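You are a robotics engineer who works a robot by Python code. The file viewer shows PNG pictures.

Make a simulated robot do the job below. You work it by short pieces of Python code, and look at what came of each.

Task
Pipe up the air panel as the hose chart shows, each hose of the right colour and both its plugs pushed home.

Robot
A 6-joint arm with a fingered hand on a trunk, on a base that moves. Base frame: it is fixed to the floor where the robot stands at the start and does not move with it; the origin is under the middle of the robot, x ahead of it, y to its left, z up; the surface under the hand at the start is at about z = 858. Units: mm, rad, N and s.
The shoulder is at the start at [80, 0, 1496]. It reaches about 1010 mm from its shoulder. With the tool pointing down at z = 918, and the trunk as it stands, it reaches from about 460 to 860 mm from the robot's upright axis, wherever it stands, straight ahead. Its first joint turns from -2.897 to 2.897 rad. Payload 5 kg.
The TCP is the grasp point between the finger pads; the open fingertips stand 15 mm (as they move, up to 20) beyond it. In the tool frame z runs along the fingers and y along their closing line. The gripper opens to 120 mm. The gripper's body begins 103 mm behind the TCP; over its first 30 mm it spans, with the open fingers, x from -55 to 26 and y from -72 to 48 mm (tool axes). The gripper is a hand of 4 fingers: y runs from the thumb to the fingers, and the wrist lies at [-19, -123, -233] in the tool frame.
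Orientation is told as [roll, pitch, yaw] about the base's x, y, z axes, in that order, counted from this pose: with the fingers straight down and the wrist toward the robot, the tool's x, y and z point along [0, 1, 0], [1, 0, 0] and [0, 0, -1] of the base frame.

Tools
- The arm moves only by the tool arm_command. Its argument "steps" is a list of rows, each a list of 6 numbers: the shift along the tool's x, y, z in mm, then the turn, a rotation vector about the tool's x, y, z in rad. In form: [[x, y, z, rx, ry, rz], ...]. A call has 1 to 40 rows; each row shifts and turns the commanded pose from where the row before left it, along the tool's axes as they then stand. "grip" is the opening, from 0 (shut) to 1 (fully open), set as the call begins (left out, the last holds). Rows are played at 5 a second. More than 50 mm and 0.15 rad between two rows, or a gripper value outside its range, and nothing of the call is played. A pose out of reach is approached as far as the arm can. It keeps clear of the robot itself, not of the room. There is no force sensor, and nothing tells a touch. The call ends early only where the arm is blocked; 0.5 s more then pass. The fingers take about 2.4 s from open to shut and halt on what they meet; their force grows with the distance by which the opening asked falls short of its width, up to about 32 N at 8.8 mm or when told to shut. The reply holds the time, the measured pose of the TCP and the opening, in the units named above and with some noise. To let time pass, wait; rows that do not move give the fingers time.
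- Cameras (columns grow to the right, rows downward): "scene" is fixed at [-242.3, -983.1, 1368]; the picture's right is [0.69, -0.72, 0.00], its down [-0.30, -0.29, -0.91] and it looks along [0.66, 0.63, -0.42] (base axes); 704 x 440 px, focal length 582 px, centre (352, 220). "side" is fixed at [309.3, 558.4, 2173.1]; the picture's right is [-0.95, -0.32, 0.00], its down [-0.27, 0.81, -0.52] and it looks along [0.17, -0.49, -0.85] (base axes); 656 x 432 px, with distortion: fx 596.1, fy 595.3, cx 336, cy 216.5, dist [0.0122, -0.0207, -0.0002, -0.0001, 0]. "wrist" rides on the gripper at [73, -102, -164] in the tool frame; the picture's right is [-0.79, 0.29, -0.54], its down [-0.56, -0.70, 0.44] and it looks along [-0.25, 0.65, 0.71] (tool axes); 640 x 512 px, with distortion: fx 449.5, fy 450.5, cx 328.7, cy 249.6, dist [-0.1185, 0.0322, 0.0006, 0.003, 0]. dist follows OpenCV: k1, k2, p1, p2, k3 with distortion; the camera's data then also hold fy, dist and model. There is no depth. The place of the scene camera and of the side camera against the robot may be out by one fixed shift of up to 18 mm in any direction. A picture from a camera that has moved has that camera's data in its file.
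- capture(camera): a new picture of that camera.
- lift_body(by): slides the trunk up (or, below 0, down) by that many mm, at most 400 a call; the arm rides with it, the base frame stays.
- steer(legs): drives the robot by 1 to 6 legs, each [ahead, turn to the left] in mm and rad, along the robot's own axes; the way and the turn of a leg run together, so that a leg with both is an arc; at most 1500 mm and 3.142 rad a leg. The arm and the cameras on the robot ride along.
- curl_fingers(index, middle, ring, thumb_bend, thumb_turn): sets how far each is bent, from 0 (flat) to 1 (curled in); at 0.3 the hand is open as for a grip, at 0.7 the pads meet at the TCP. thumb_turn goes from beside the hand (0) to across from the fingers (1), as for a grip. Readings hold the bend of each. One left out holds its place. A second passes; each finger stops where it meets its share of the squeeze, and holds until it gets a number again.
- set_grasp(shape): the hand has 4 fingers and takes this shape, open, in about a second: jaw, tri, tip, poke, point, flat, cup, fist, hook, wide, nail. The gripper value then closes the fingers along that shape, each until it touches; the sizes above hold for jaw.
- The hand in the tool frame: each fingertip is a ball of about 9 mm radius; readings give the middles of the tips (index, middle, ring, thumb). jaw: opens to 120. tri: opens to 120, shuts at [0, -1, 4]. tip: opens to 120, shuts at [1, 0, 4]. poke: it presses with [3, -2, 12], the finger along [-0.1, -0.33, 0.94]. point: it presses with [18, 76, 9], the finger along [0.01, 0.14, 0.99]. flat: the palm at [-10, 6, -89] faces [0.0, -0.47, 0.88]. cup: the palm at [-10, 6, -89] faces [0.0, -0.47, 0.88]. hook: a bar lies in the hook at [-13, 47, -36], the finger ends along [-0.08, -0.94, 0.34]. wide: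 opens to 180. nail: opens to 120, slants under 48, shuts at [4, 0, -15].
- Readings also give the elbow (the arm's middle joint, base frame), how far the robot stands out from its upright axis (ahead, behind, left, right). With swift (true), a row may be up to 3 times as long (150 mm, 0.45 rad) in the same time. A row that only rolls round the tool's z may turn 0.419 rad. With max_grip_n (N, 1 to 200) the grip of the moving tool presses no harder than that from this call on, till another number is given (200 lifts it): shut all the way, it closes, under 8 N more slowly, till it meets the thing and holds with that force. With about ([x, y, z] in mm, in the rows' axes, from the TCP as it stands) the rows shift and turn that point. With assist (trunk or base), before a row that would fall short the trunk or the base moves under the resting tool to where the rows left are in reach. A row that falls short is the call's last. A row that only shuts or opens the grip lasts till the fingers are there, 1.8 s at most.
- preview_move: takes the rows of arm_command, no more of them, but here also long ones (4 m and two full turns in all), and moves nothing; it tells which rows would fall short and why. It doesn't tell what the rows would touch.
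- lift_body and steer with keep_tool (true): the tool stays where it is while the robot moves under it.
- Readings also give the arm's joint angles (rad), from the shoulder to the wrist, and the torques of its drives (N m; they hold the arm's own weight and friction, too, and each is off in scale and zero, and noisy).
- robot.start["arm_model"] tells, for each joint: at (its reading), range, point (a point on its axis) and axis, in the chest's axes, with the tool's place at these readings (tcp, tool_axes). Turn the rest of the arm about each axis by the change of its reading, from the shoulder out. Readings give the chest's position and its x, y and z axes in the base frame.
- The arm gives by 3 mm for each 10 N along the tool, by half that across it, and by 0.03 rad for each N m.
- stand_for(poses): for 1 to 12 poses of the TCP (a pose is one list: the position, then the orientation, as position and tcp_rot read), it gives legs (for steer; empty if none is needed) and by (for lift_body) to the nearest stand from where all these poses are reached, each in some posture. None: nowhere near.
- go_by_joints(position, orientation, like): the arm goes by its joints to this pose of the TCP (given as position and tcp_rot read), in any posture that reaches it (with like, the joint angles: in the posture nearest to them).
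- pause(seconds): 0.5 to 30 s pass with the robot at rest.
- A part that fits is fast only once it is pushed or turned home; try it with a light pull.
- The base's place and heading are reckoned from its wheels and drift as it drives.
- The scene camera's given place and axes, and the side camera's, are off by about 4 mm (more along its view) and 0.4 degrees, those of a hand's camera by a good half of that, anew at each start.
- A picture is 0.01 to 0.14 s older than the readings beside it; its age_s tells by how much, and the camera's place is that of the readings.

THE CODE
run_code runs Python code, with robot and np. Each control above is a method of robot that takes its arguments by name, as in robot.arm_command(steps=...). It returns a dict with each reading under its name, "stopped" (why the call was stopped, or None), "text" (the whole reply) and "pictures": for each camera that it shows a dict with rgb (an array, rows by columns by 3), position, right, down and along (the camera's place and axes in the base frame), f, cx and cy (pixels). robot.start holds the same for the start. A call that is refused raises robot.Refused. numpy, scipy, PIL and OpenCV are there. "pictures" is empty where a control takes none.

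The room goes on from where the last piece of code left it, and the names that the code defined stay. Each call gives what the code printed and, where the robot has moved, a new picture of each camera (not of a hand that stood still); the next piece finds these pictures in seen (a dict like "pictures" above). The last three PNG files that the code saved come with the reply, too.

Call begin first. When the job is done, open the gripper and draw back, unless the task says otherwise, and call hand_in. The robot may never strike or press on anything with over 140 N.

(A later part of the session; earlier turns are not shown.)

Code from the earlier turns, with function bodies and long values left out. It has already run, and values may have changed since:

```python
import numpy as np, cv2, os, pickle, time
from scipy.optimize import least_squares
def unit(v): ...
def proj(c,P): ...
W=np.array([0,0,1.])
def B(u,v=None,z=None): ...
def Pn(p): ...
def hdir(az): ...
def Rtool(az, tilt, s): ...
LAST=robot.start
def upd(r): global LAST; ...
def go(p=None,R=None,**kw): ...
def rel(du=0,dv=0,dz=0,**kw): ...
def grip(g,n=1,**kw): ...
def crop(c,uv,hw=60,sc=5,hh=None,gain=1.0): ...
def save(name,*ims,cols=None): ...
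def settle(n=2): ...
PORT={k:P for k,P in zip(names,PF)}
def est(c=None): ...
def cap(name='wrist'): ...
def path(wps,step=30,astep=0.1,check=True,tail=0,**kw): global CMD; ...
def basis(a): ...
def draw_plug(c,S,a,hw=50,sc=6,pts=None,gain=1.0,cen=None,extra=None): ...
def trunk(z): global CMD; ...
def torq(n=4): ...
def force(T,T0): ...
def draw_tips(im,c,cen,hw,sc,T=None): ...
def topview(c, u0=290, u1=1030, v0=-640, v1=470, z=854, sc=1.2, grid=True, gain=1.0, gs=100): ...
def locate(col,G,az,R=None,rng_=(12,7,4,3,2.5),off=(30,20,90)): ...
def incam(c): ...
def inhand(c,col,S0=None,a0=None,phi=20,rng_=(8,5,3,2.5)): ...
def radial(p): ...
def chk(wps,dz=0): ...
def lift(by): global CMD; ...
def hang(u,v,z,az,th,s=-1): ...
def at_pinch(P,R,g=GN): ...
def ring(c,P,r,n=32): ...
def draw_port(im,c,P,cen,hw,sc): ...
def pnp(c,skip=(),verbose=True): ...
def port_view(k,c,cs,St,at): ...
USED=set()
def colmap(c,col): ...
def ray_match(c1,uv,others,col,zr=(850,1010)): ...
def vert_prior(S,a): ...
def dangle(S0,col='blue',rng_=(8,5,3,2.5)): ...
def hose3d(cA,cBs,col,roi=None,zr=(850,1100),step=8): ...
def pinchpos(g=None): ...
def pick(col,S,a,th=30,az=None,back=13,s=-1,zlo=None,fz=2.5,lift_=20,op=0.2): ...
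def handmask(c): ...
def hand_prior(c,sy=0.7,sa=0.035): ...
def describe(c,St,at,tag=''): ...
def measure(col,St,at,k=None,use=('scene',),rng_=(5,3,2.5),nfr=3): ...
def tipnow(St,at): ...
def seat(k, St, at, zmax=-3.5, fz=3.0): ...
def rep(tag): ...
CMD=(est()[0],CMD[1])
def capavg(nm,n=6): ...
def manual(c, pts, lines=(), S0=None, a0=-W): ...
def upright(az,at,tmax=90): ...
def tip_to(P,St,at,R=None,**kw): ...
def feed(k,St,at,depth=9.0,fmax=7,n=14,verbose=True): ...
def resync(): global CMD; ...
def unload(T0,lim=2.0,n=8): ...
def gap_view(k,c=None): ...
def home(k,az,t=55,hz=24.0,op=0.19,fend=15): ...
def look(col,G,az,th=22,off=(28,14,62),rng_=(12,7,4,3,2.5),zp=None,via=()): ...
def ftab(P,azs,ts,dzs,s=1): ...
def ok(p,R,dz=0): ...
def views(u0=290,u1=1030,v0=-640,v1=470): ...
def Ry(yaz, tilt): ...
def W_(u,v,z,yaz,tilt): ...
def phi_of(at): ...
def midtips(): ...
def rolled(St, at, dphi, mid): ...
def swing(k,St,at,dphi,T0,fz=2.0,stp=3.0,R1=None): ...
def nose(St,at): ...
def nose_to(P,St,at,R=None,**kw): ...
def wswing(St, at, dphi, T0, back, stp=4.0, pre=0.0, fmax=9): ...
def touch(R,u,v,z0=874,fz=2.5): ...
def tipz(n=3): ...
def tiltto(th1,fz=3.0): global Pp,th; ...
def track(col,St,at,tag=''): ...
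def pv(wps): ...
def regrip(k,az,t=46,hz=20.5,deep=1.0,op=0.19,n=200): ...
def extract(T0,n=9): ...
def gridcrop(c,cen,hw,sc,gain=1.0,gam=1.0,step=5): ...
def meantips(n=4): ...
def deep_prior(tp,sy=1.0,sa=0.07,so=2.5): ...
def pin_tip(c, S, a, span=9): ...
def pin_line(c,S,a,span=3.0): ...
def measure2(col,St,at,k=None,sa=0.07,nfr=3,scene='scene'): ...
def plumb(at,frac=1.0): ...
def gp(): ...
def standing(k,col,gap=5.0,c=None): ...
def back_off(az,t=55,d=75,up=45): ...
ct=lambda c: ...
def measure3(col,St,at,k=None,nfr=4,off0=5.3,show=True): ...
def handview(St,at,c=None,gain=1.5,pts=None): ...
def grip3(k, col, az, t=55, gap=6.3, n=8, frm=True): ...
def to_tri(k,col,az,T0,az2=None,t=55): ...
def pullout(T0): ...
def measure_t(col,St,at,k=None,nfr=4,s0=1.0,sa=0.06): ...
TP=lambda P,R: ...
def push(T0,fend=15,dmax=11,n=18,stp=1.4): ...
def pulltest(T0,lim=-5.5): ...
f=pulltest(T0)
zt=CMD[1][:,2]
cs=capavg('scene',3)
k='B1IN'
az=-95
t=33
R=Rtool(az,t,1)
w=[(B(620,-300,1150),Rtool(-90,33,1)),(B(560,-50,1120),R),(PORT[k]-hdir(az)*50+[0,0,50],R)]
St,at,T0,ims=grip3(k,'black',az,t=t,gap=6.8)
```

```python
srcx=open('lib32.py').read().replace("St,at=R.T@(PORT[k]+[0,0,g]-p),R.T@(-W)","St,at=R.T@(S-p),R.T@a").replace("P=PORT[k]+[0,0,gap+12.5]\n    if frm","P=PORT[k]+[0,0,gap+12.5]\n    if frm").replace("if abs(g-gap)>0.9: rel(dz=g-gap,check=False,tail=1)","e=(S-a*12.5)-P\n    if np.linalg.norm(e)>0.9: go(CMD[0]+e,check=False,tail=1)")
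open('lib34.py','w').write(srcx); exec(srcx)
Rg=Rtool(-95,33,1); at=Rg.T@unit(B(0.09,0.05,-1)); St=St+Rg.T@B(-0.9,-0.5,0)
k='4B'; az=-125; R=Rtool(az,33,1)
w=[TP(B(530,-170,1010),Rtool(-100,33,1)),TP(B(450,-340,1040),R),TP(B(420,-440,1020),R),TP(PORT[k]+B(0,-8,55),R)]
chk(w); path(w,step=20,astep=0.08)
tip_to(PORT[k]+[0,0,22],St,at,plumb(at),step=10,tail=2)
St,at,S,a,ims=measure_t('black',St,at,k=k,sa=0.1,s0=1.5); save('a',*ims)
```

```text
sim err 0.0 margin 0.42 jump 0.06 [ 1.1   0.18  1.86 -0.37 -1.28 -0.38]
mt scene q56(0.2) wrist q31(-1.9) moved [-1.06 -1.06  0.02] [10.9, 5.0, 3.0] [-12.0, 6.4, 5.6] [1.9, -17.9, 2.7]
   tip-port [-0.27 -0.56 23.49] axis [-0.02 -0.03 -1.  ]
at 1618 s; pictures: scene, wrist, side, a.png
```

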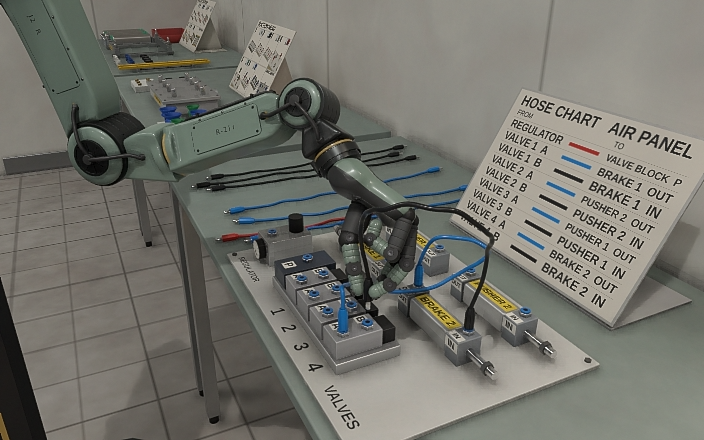

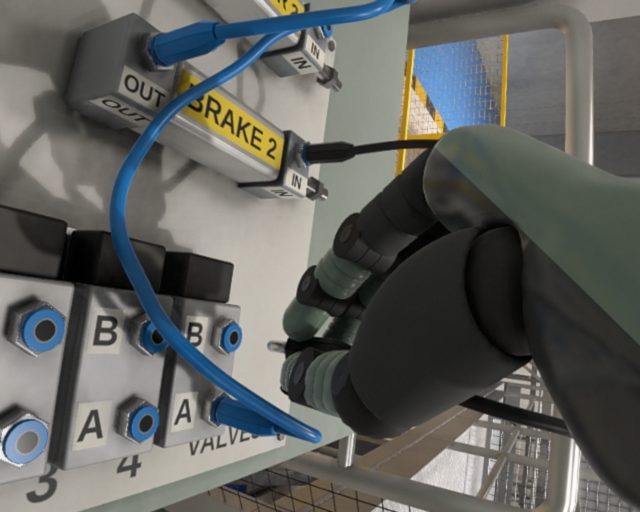

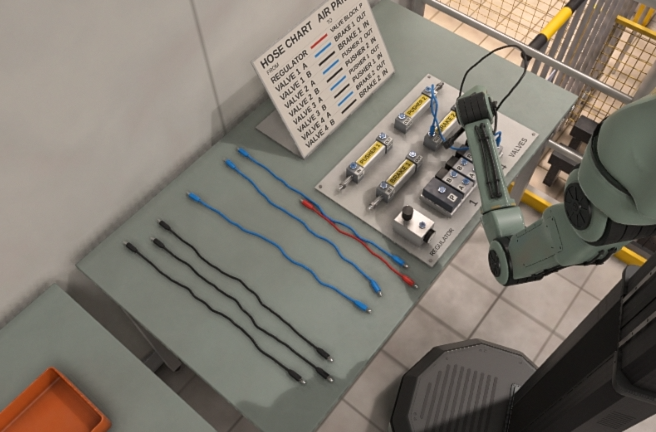

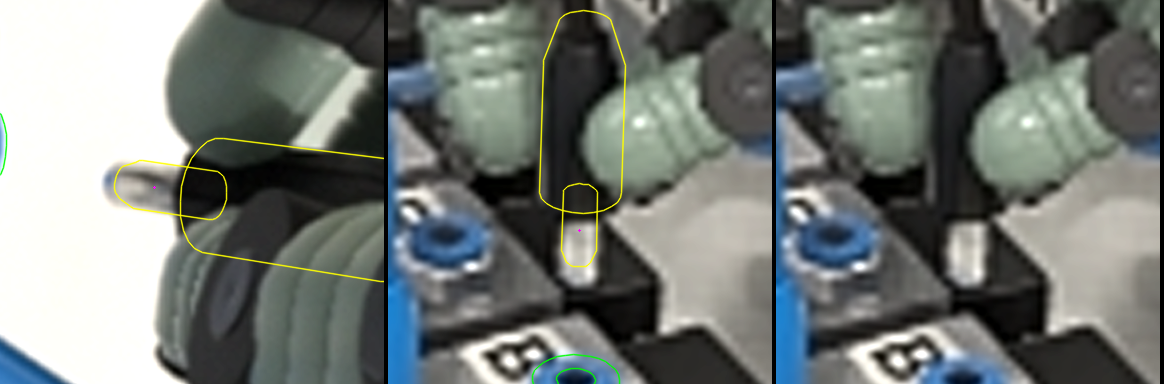

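```python
src='''
def refine(St,at,wt,stp,hw=(48,24),sc=(4,8),x0=(0,388),sa=0.05,extra=()):
    # wt, stp: the pin's very tip as seen in the last mosaic (wrist crop, scene crop)
    c=pnp(cap(),verbose=False); cs=cap('scene'); p,R=c['est']; S,a=p+R@St,R@at
    uw=proj(c,S+a*3)[0]+(np.array(wt)-[x0[0],0])/sc[0]-hw[0]; us=proj(cs,S)[0]+(np.array(stp)-[x0[1],0])/sc[1]-hw[1]; e1,e2=basis(a); G0=S-a*12.5
    def tipuv(cm,S_,a_):
        N=proj(cm,S_+a_*12.3)[0]; d=unit(proj(cm,S_+a_*15)[0]-N); return N+d*2.9*cm['f']/((S_-cm['position'])@cm['along'])
    def un(x): a_=unit(a+e1*x[3]+e2*x[4]); return G0+x[:3]+a_*12.5,a_
    def res(x):
        S_,a_=un(x); return np.r_[(tipuv(c,S_,a_)-uw)/0.8,(tipuv(cs,S_,a_)-us)/0.4,x[:3]/1.5,x[3:]/sa]
    s=least_squares(res,np.zeros(5)); S2,a2=un(s.x); print('refine res',s.fun[:4].round(1),'tip moved',Pn(S2+a2*14-S-a*14),'axis',Pn(a2))
    return R.T@(S2-p),R.T@a2
'''
open('lib35.py','w').write(src); exec(src)
St,at=refine(St,at,(104,182),(578,286))
tip_to(PORT[k]+[0,0,5],St,at,plumb(at),step=6,tail=1)
z,f,T0=feed(k,St,at,depth=7.5,fmax=6,n=11); ims=[np.clip(gap_view(k)*1.4,0,255).astype(np.uint8)]
if z<-6:
    grip(0,max_grip_n=14); settle(1); push(T0); ims.append(np.clip(gap_view(k)*1.4,0,255).astype(np.uint8)); unload(T0)
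cs=capavg('scene',3); ims.append(draw_plug(cs,PORT[k],-W,24,8,gain=1.4)); print(LAST['fingertips'])
save('a',*ims)
```

```text
refine res [-0.1  0.2  0.2 -0.5] tip moved [-0.58 -1.51 -1.23] axis [-0.03 -0.05 -1.  ]
feed z:F 2.5:-0.5 0.9:-1.2 -0.5:-0.3 -1.5:-0.2 -3.4:1.3 -4.1:3.1 -5.2:3.7 -7.0:4.2 -7.1:5.8 -8.4:6.9 last F [-0.02  0.36  6.86] xy [ 1.71 -0.08]
push travel:F 0.4:7.4 1.1:8.3 2.1:10.7 2.2:11.9 2.8:14.1 6.2:11.4 6.1:12.1 6.6:14.6 6.7:16.1 click F [ 1.78 -1.81 16.15]
[[11.2, 0.0, 4.1], [-9.8, 7.2, 5.9], [-33.8, -5.0, -77.0], [1.1, -17.5, 3.8]]
at 1651 s; pictures: scene, wrist, side, a.png
```

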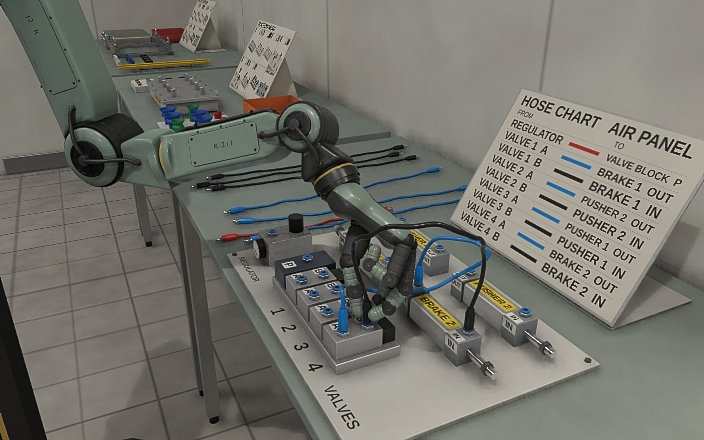

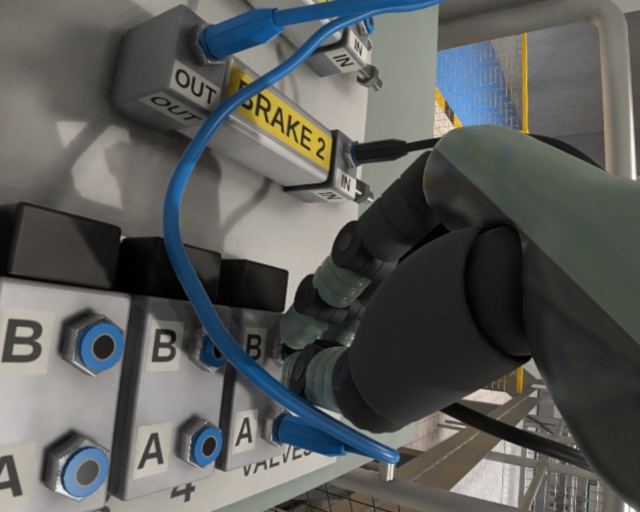

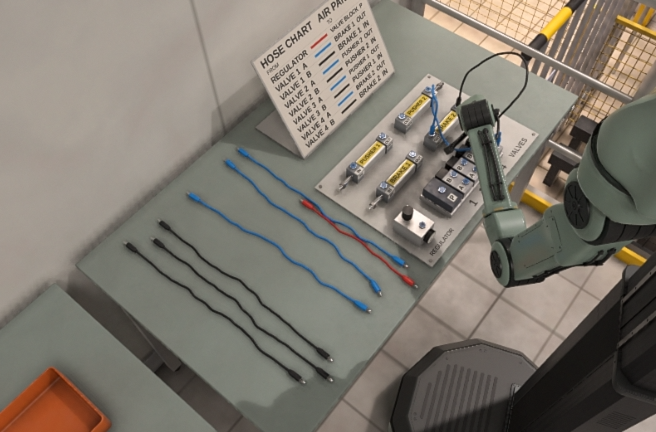

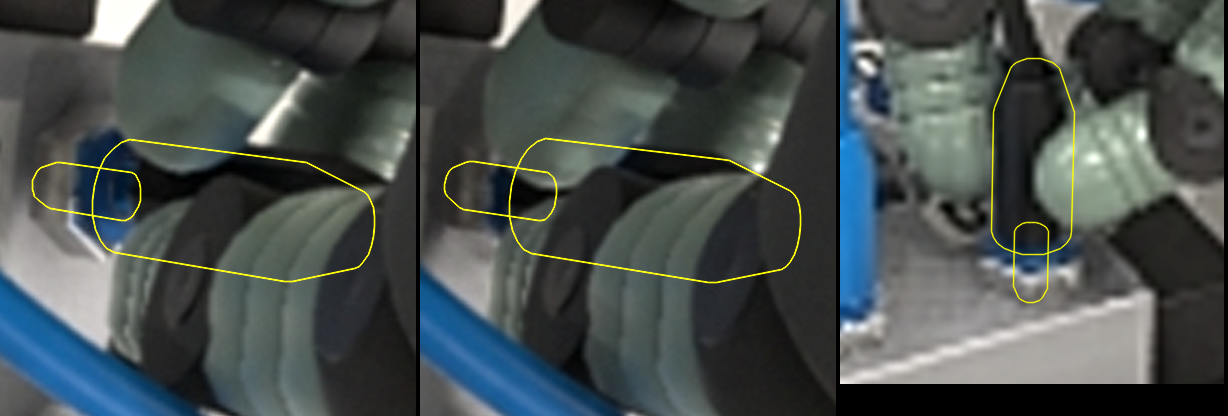

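```python
f=pulltest(T0); unload(T0); grip(0.17,max_grip_n=200); settle(1); resync()
ims=[np.clip(gap_view(k)*1.4,0,255).astype(np.uint8)]
zt=CMD[1][:,2]
go(CMD[0]-zt*32,step=8,check=False,tail=1); ims.append(np.clip(gap_view(k)*1.4,0,255).astype(np.uint8))
go(CMD[0]-zt*60-hdir(az)*20,step=12,tail=1); rel(dv=60,dz=60,step=20)
cs=capavg('scene',4); ims.append(draw_plug(cs,PORT[k],-W,24,8,gain=1.4)); ims.append(crop(cs,proj(cs,PORT[k]+[0,0,8])[0],24,8,gain=1.4)); save('a',*ims)
if f[2]<-4.5: USED.add(k)
print(USED)
```

```text
pull F -7.2 rise 0.8
{'4A', '4B', 'B2OUT', 'B2IN'}
at 1665 s; pictures: scene, wrist, side, a.png
```

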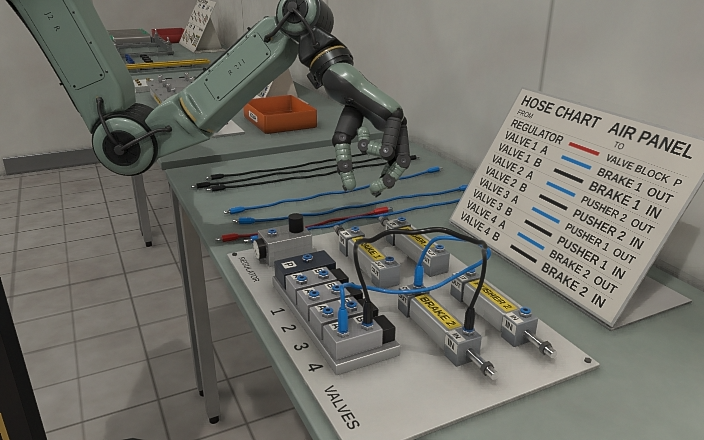

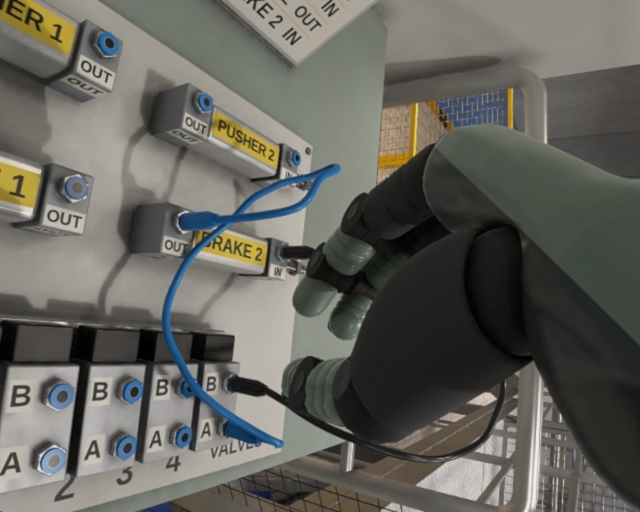

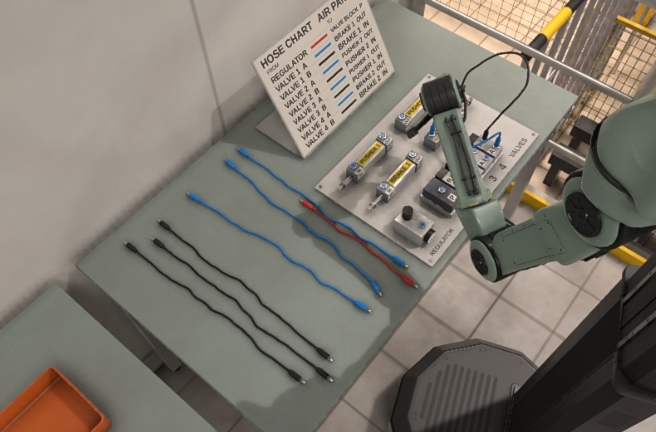

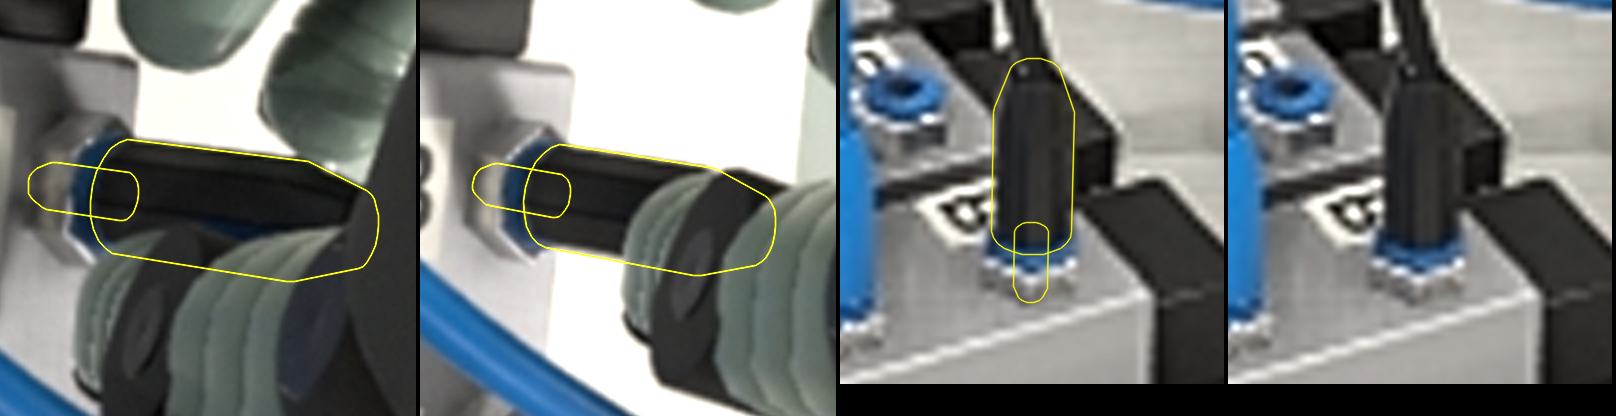

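```python
upd(robot.set_grasp(shape='nail')); grip(0.18,max_grip_n=200)
go(*W_(520,-50,1100,0,0),step=30); trunk(1545)
cd=capavg('side',2); save('b',topview(cd,310,560,-60,430,z=856,sc=2.2,gs=50))
S,a,im,c=look('black',B(400,297,856.5),180,th=18,via=[at_pinch(B(480,200,1000),Rtool(140,8,-1))])
save('a',im)
```

```text
sim err 0.0 margin 0.26 jump 0.07 [ 0.    0.17  1.25  0.71 -1.49 -1.2 ]
plug [385.94 300.14 856.28] 178.9 71 71 0.45
at 1677 s; pictures: scene, wrist, side, b.png, a.png
```

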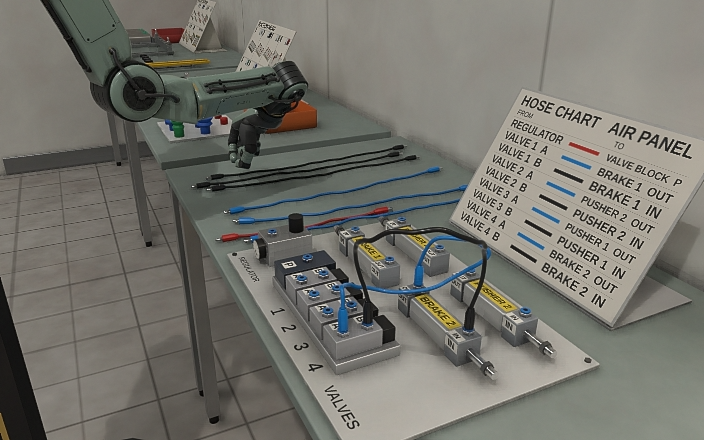

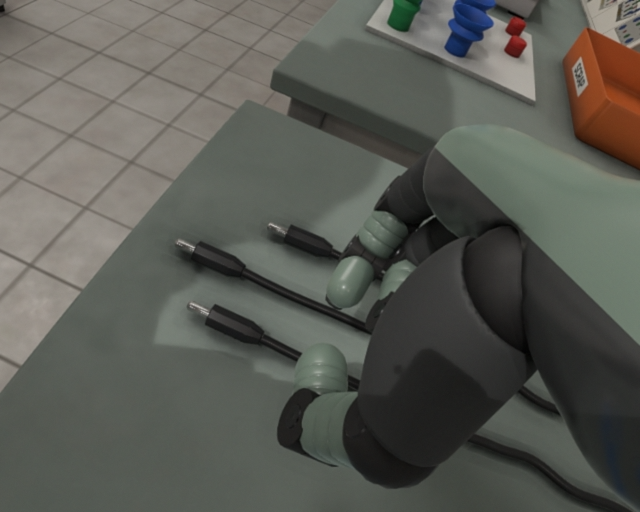

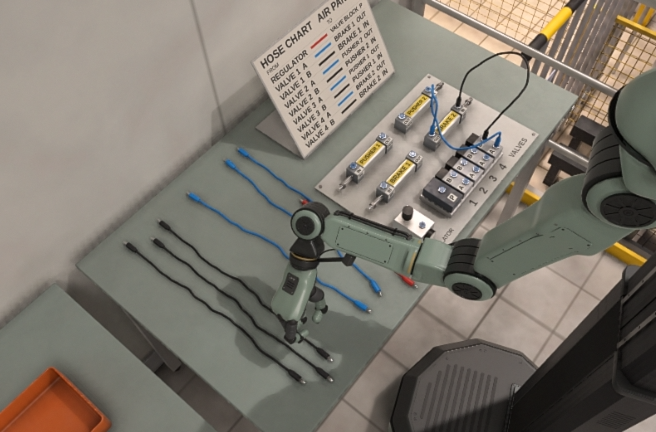

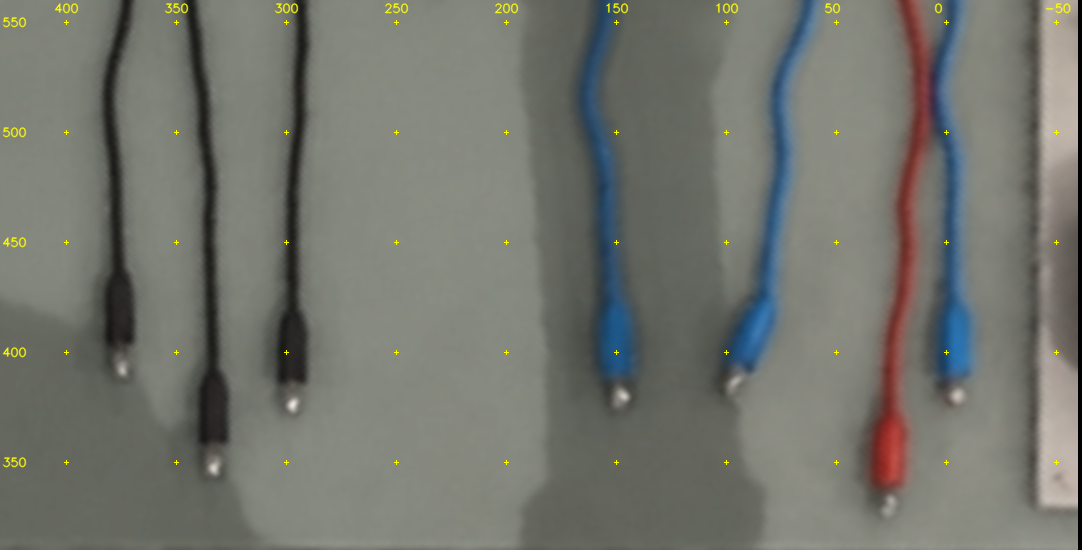

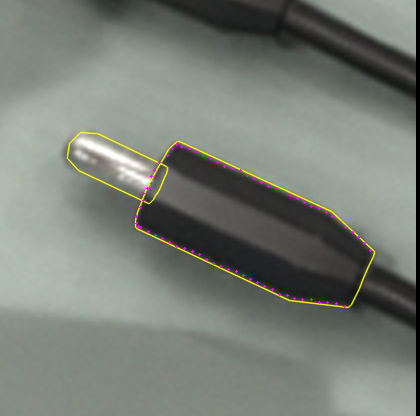

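```python
src='''
def take(col,S,a,th=18,op=0.17,az=None,n=12):
    ims=pick(col,S,a,th=th,az=az,back=15.5,op=op)
    grip(0,max_grip_n=n)
    St,at=rolled(np.array([18.5,-2.7,-9.0]),np.array([1,-0.035,0.]),th-4,midtips())
    St,at,im=track(col,St,at); return St,at,ims+[im]
'''
open('lib36.py','w').write(src); exec(src)
St,at,ims=take('black',S,a)
assert 3.5<LAST['gripper_width']<9.5
w=[W_(415,290,930,85,-15),W_(470,215,965,50,-10),W_(540,110,985,20,0),W_(580,0,995,12,35),W_(590,-90,1000,10,70)]
chk(w); path(w,step=18,astep=0.09,tail=1)
St,at,im=track('black',St,at); ims.append(im); save('a',*ims)
```

```text
down: pinch-plug [-0.29  0.69  5.8 ] F [-0.54 -1.05  3.76]
w 6.9 F [1.32 0.42 4.19]
 t1692.4 n41 rms0.58 S [15.76 -1.24 -5.76] phi 14.8 yaw -1.3 grip 13.0 off [-1.69 -0.29  6.37] w 3.9
sim err 0.0 margin 0.42 jump 0.12 [ 0.2  -0.03  1.61 -1.21 -0.9  -0.02]
 t1699.6 n49 rms0.40 S [17.   -1.77 -6.37] phi 6.6 yaw -2.6 grip 14.6 off [-0.88 -0.6   7.43] w 4.3
at 1700 s; pictures: scene, wrist, side, a.png
```

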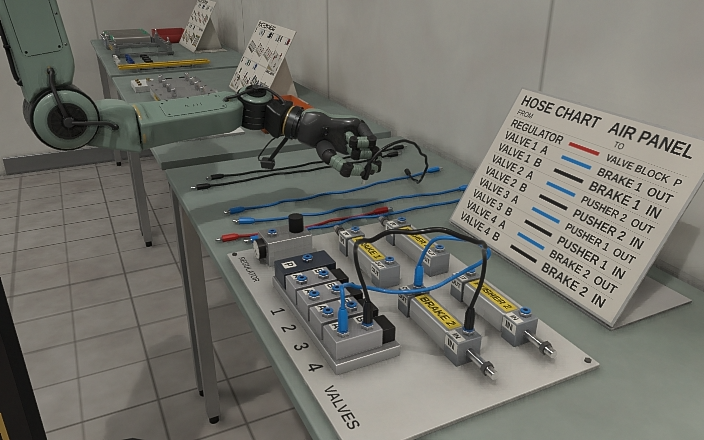

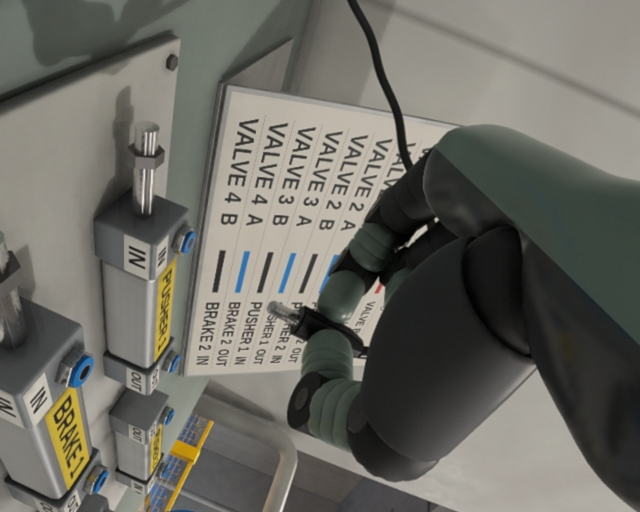

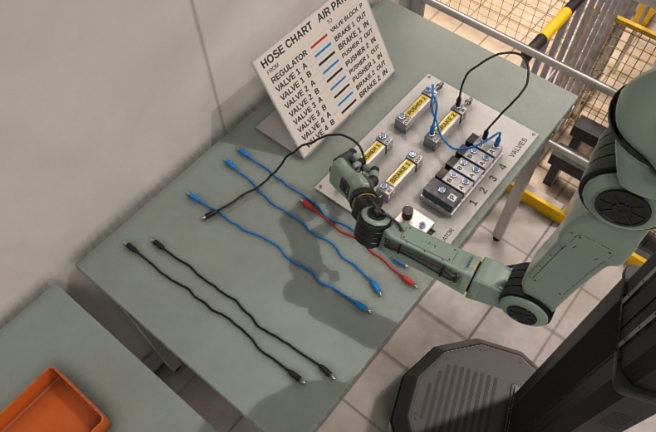

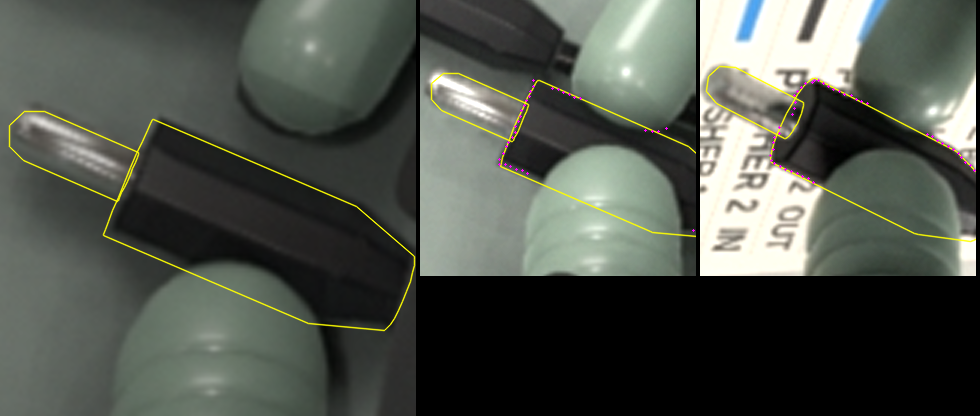

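```python
k='P1IN'; az=-88
R=upright(az,at,84); p=PORT[k]+[0,0,14]-R@(St+at*14)
w=[W_(590,-215,1010,10,70),(p+[0,0,40],R),(p,R)]
assert chk(w); path(w,step=14,astep=0.08,tail=2)
St,at,S,a,ims=measure3('black',St,at,k=k,off0=6.3)
save('a',*ims)
```

```text
sim err 0.0 margin 0.85 jump 0.23 [ 0.23  0.28  0.88 -1.75 -1.03  0.54]
m3 n49 rms0.42 lineq36(0.8) res[ 0.  -0.1  0.2  0.1] S [16.19 -1.68 -4.63] phi 13.8 yaw -2.0 grip 14.1 off [-1.62 -0.83  6.48] w 4.3
   tip-port [-1.38 -3.32 13.18] axis [ 0.01 -0.12 -0.99] moved [-1.06  1.65 -0.37]
at 1704 s; pictures: scene, wrist, side, a.png
```

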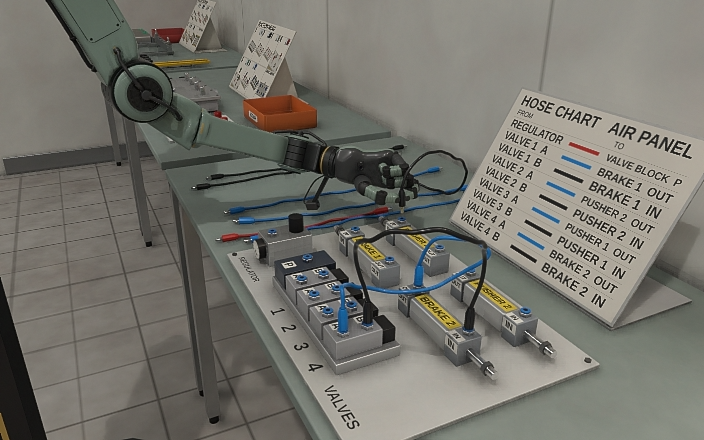

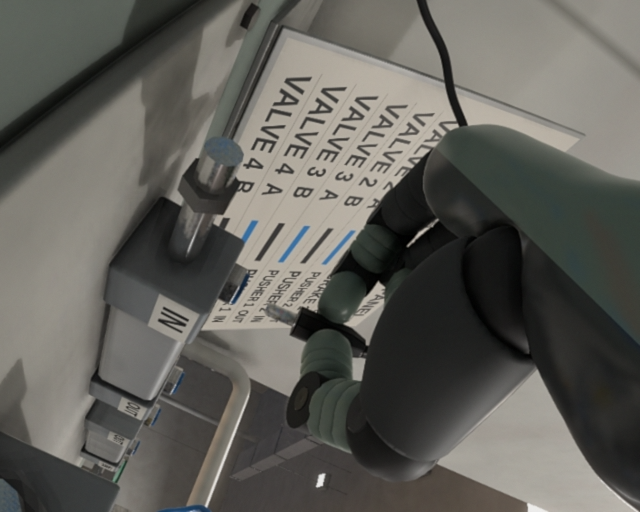

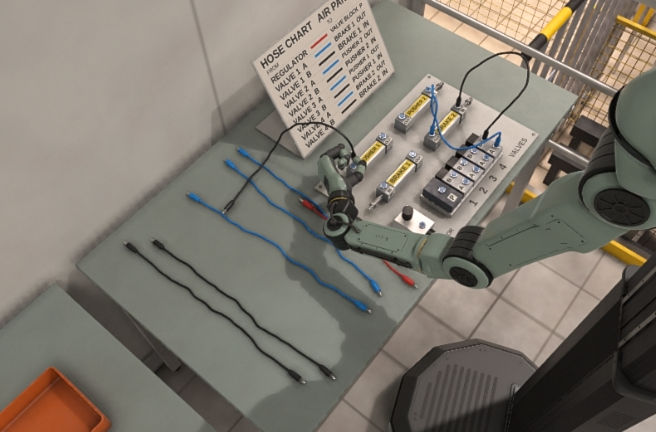

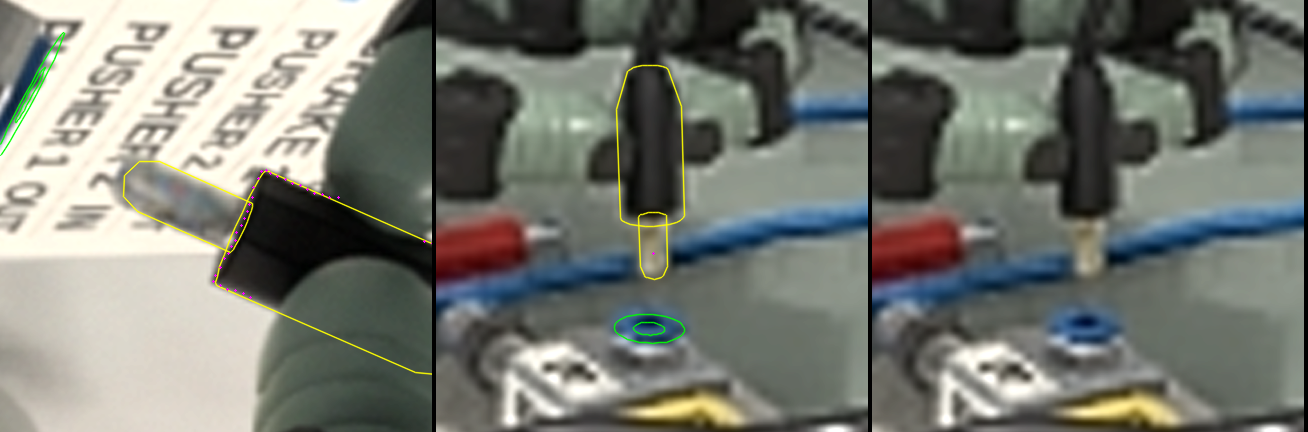

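```python
tip_to(PORT[k]+[0,0,4.5],St,at,plumb(at,0.9),step=5,astep=0.05,tail=1)
z,f,T0=feed(k,St,at,depth=8,fmax=6,n=12); ims=[np.clip(gap_view(k)*1.4,0,255).astype(np.uint8)]
if z<-6.5:
    unload(T0); ims+=[np.clip(i*1.4,0,255).astype(np.uint8) for i in home(k,az)]
save('a',*ims)
```

```text
feed z:F 2.7:-0.4 1.5:0.1 0.1:-0.2 -1.3:0.2 -1.9:0.9 -3.8:3.5 -6.0:3.4 -6.5:2.4 -8.5:4.6 last F [ 0.25 -1.23  4.62] xy [0.05 0.17]
push travel:F 0.5:4.6 -0.0:6.2 0.5:8.1 1.8:10.4 1.8:11.9 2.0:14.9 2.9:15.4 4.0:17.4 4.1:20.5 4.7:20.0 6.1:22.6 
pull F -6.4 rise 2.2
at 1758 s; pictures: scene, wrist, side, a.png
```

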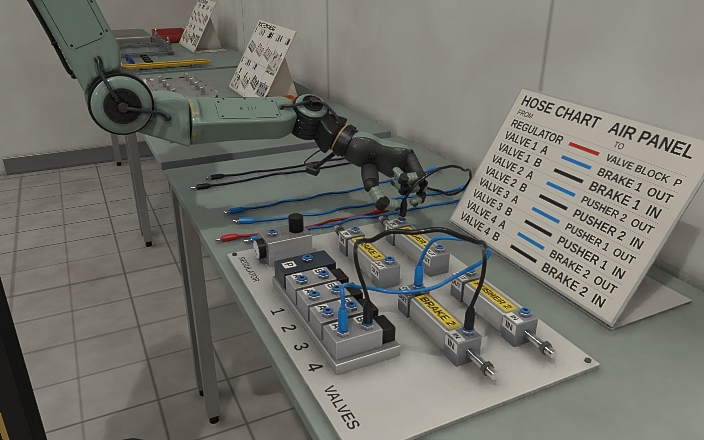

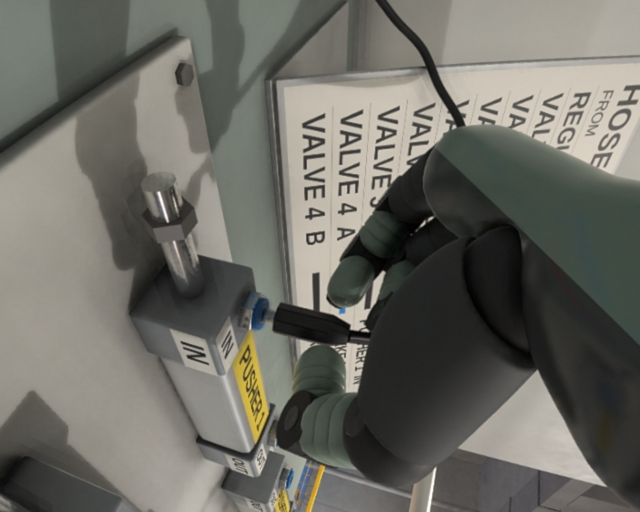

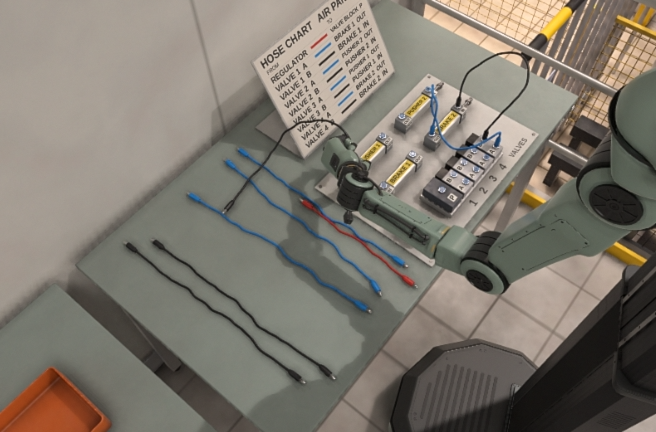

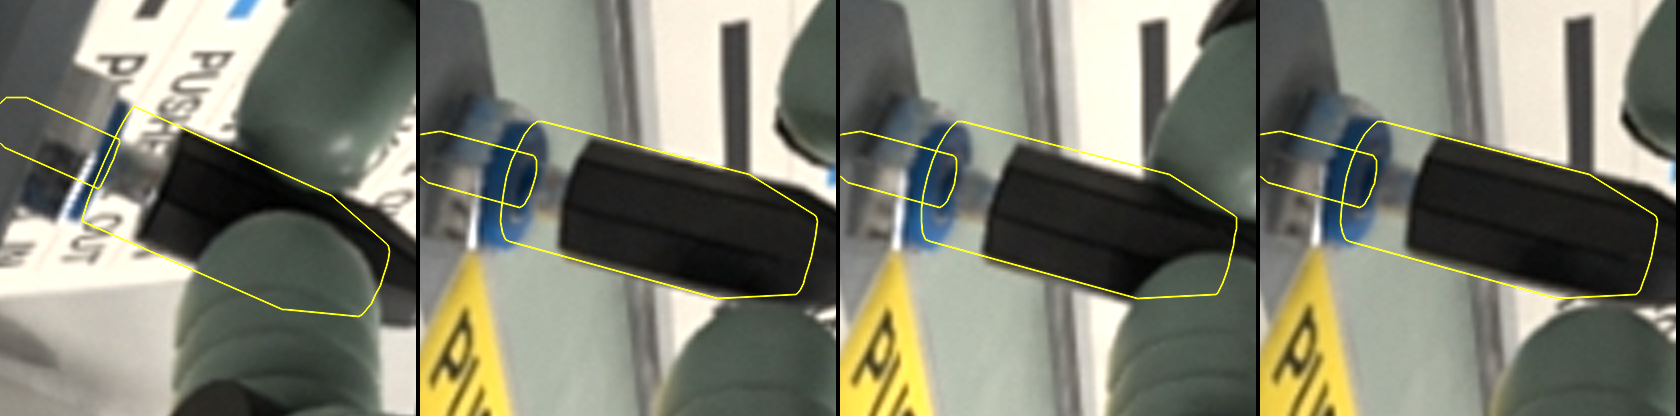

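```python
src='''
def seat_home(k,col,T0,n=14):
    grip(0,max_grip_n=n); settle(1); push(T0); unload(T0)
    ims=[np.clip(gap_view(k)*1.4,0,255).astype(np.uint8)]
    return ims
def finish(k,col,T0,op=0.19,out=32):
    f=pulltest(T0); unload(T0); grip(op,max_grip_n=200); settle(1); resync()
    S,a,im=standing(k,col,0.8); ok_=S[2]-PORT[k][2]<2.6 and f[2]<-5
    if ok_:
        USED.add(k); go(CMD[0]-CMD[1][:,2]*out,step=8,check=False,tail=1)
    cs=capavg('scene',3); print('HOME' if ok_ else 'NOT HOME',k)
    return ok_,[im,draw_plug(cs,PORT[k],-W,24,8,gain=1.4)]
'''
open('lib37.py','w').write(src); exec(src)
back_off(az,t=40,d=65,up=45); upd(robot.set_grasp(shape='tri')); grip(0.2,max_grip_n=200)
St,at,T0,ims=grip3(k,'black',az,t=40,gap=6.6)
ims+=seat_home(k,'black',T0); ok_,im=finish(k,'black',T0); save('a',*ims,*im)
```

```text
standing P1IN gap 6.8 lean [-0.02  0.03] n 78 rms 0.68
grip3 w 3.9 [[11.5, 8.6, 4.2], [-12.7, 10.9, 4.6], [-32.9, -6.6, -76.7], [-0.1, -15.2, 4.2]] St [ 7.18 -1.17 14.29]
push travel:F -0.3:1.8 0.3:4.2 0.8:5.6 1.5:7.8 1.6:8.9 2.0:9.2 3.6:12.7 4.1:13.1 5.3:14.4 5.8:16.2  F [-4.66  5.43 16.17]
pull F -6.1 rise 1.1
standing P1IN gap -2.7 lean [-0.03  0.  ] n 79 rms 0.7
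HOME P1IN
at 1802 s; pictures: scene, wrist, side
```

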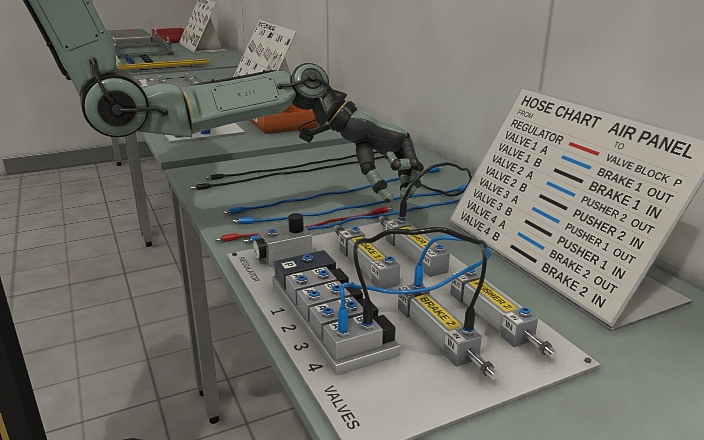

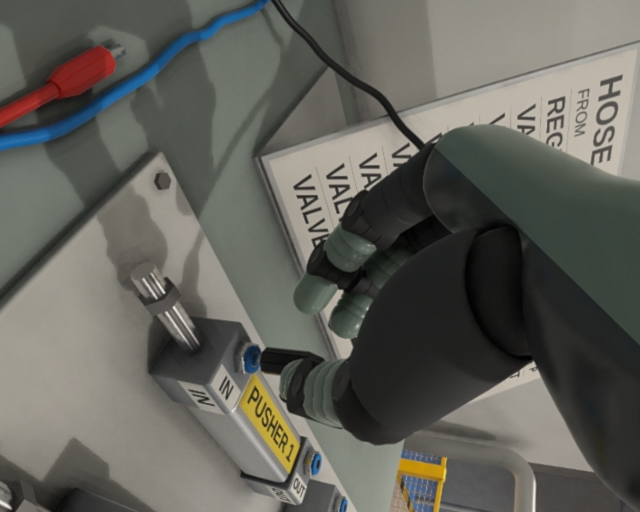

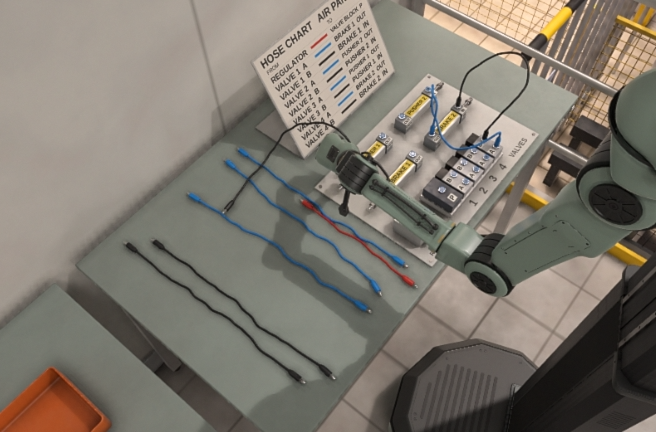

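```python
USED.discard(k)
save('a',*ims,*im,cols=3)
c=cap(); save('b',draw_plug(c,PORT[k],-W,40,6,gain=1.6))
```

```text
at 1802 s; pictures: a.png, b.png
```

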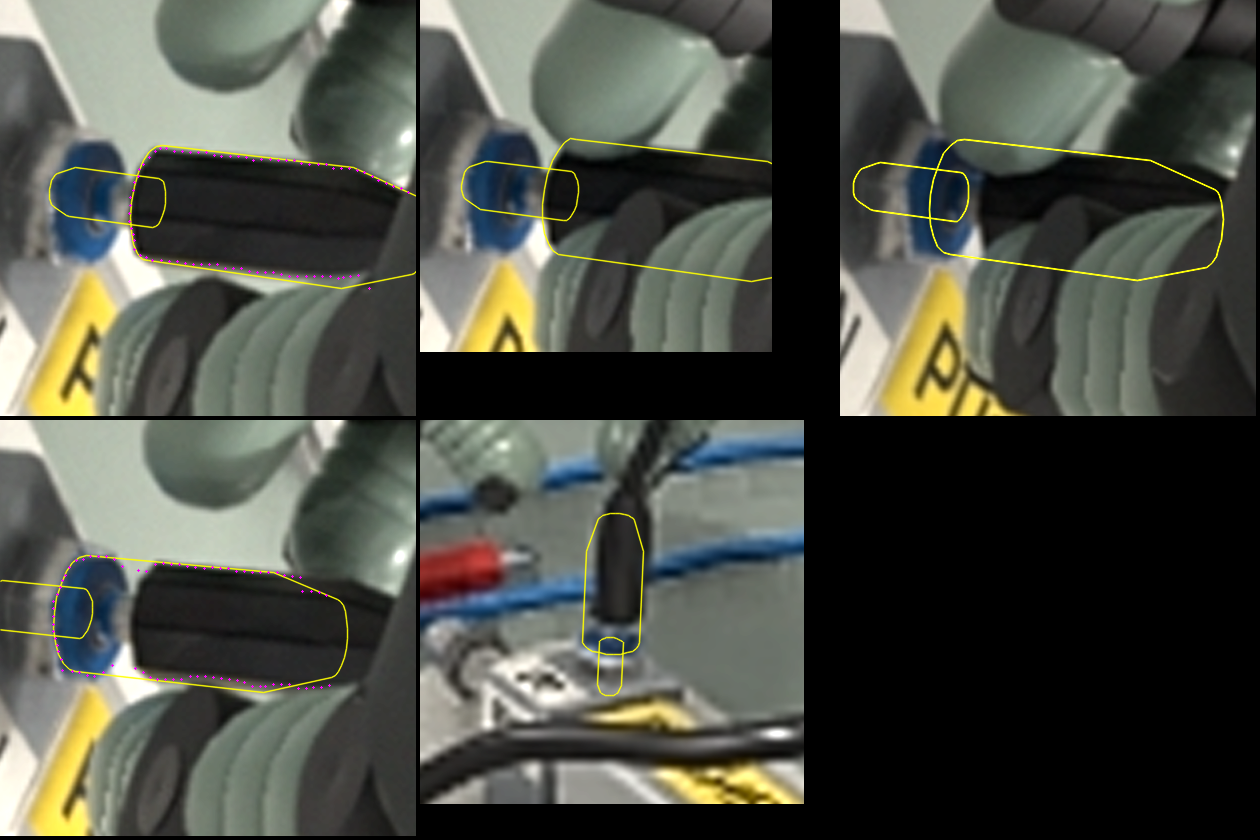

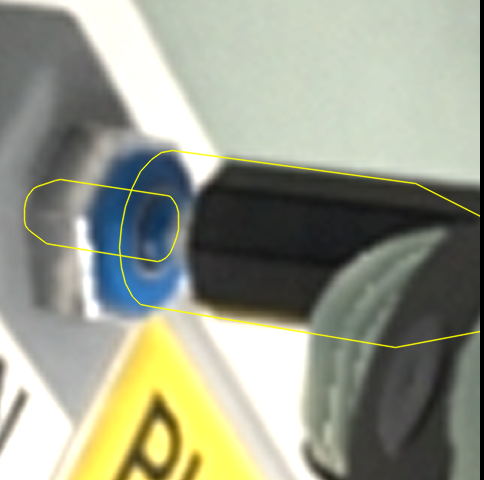

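```python
src='''
def push2(T0,f0=9,f1=22,n=30,r=1.2,dmax=12):
    p0=CMD[0].copy(); z0=est()[0][2]; zc=0; log=[]; f=np.zeros(3); fp=0; zp=z0; click=None
    for i in range(n):
        ft=min(f1,f0+max(0,i-4)*0.75) if click is None else max(14,min(f1,fclick+1))
        zc-=np.clip((ft-f[2])*0.4,-1.0,2.0); rr=r*(i>=4 and click is None); an=i*2*np.pi/6
        go(p0+B(rr*np.cos(an),rr*np.sin(an),zc),check=False); f=force(torq(2),T0); z=est()[0][2]; log.append('%.1f:%.1f'%(z0-z,f[2]))
        if click is None and i>2 and zp-z>2.2 and f[2]<fp+0.3 and fp>7: click=i; fclick=fp; log.append('CLICK')
        fp,zp=f[2],z
        if click is not None and i>=click+2 and f[2]>13.5: break
        if z0-z>dmax or f[2]>f1+5: break
    print('push travel:F',' '.join(log),'F',f); return click is not None
def finish(k,col,T0,op=0.19):
    f=pulltest(T0); unload(T0); grip(op,max_grip_n=200); settle(1); resync()
    cs=capavg('scene',3)
    return [np.clip(gap_view(k)*(1.5 if col=='black' else 1),0,255).astype(np.uint8),draw_plug(cs,PORT[k],-W,26,8,gain=1.4)]
'''
open('lib38.py','w').write(src); exec(src)
St,at,T0,ims=grip3(k,'black',az,t=40,gap=7.5,frm=False)
grip(0,max_grip_n=14); settle(1); print(force(torq(3),T0))
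cl=push2(T0); unload(T0); print(LAST['fingertips'])
im=finish(k,'black',T0); save('a',ims[0],*im)
```

```text
standing P1IN gap 6.6 lean [-0.03  0.02] n 79 rms 0.71
grip3 w 2.6 [[11.3, 9.0, 4.8], [-10.6, 9.4, 5.3], [-32.8, -6.8, -76.7], [0.1, -16.4, 4.0]] St [ 7.71 -1.78 14.58]
[2.02 1.42 0.12]
push travel:F 0.6:4.5 0.7:6.4 1.8:7.3 1.7:7.5 2.3:9.3 2.5:9.2 3.0:10.7 2.9:8.1 3.4:10.3 3.5:10.4 4.1:12.5 5.9:10.8 7.5:12.6 9.5:14.0 8.7:13.2 9.6:15.3 9.1:19.0 10.0:15.9 10.4:19.5 10.1:19.6 9.9:20.4 9.8:19.7 10.1:21.4 10.5:23.8 10.5:21.2 10.9:22.0 10.3:23.5 10.6:20.7 10.9:19.8 11.2:23.1 F [-2.05  3.93 23.13]
[[11.0, 3.5, 4.0], [-10.7, 7.9, 4.7], [-33.1, -5.0, -76.7], [-1.5, -15.5, 4.2]]
pull F -6.7 rise 2.6
at 1857 s; pictures: scene, wrist, side, a.png
```

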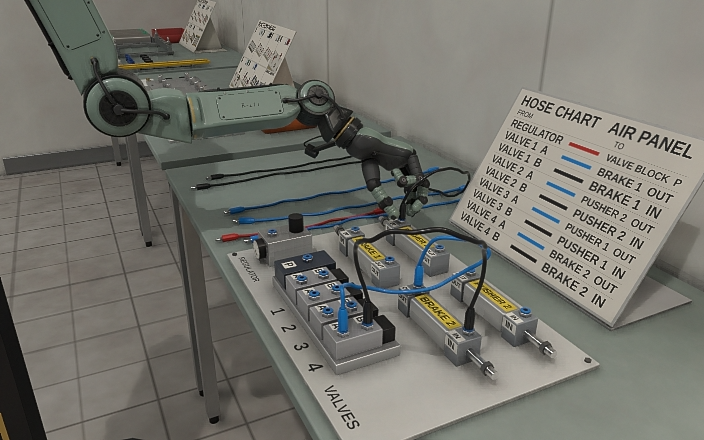

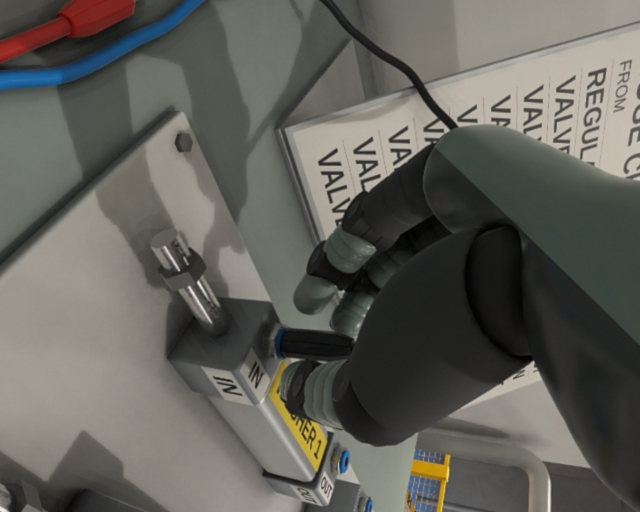

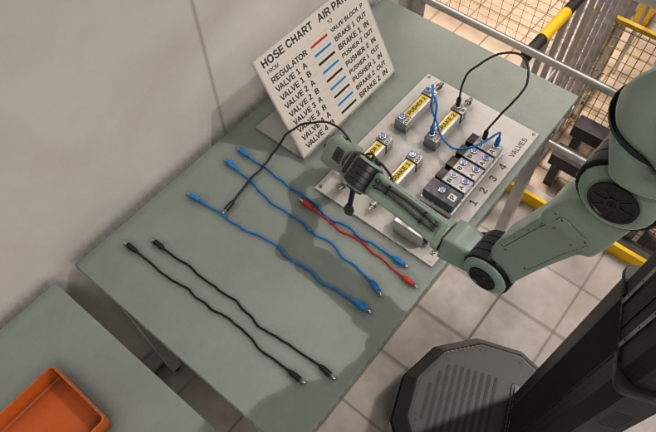

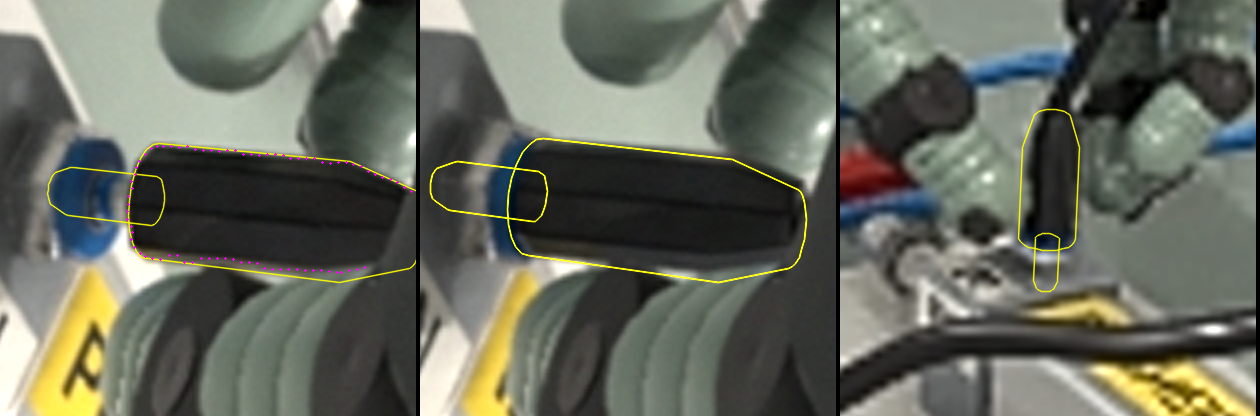

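```python
USED.add('P1IN')
s=open('lib38.py').read().replace("if z0-z>dmax or f[2]>f1+5: break","if z0-z>dmax or f[2]>f1+5 or (z0-z>gap+1.8 and f[2]>15.5): break").replace("dmax=12):","dmax=12.5,gap=6.6):")
open('lib39.py','w').write(s); exec(s)
go(CMD[0]-CMD[1][:,2]*35,step=8,check=False); go(CMD[0]+B(-10,70,50),step=20)
upd(robot.set_grasp(shape='nail')); grip(0.18,max_grip_n=200); trunk(1420)
cd=capavg('side',2); save('b',topview(cd,680,1000,-150,300,z=856,sc=2,gs=50))
```

```text
at 1866 s; pictures: scene, wrist, side, b.png
```

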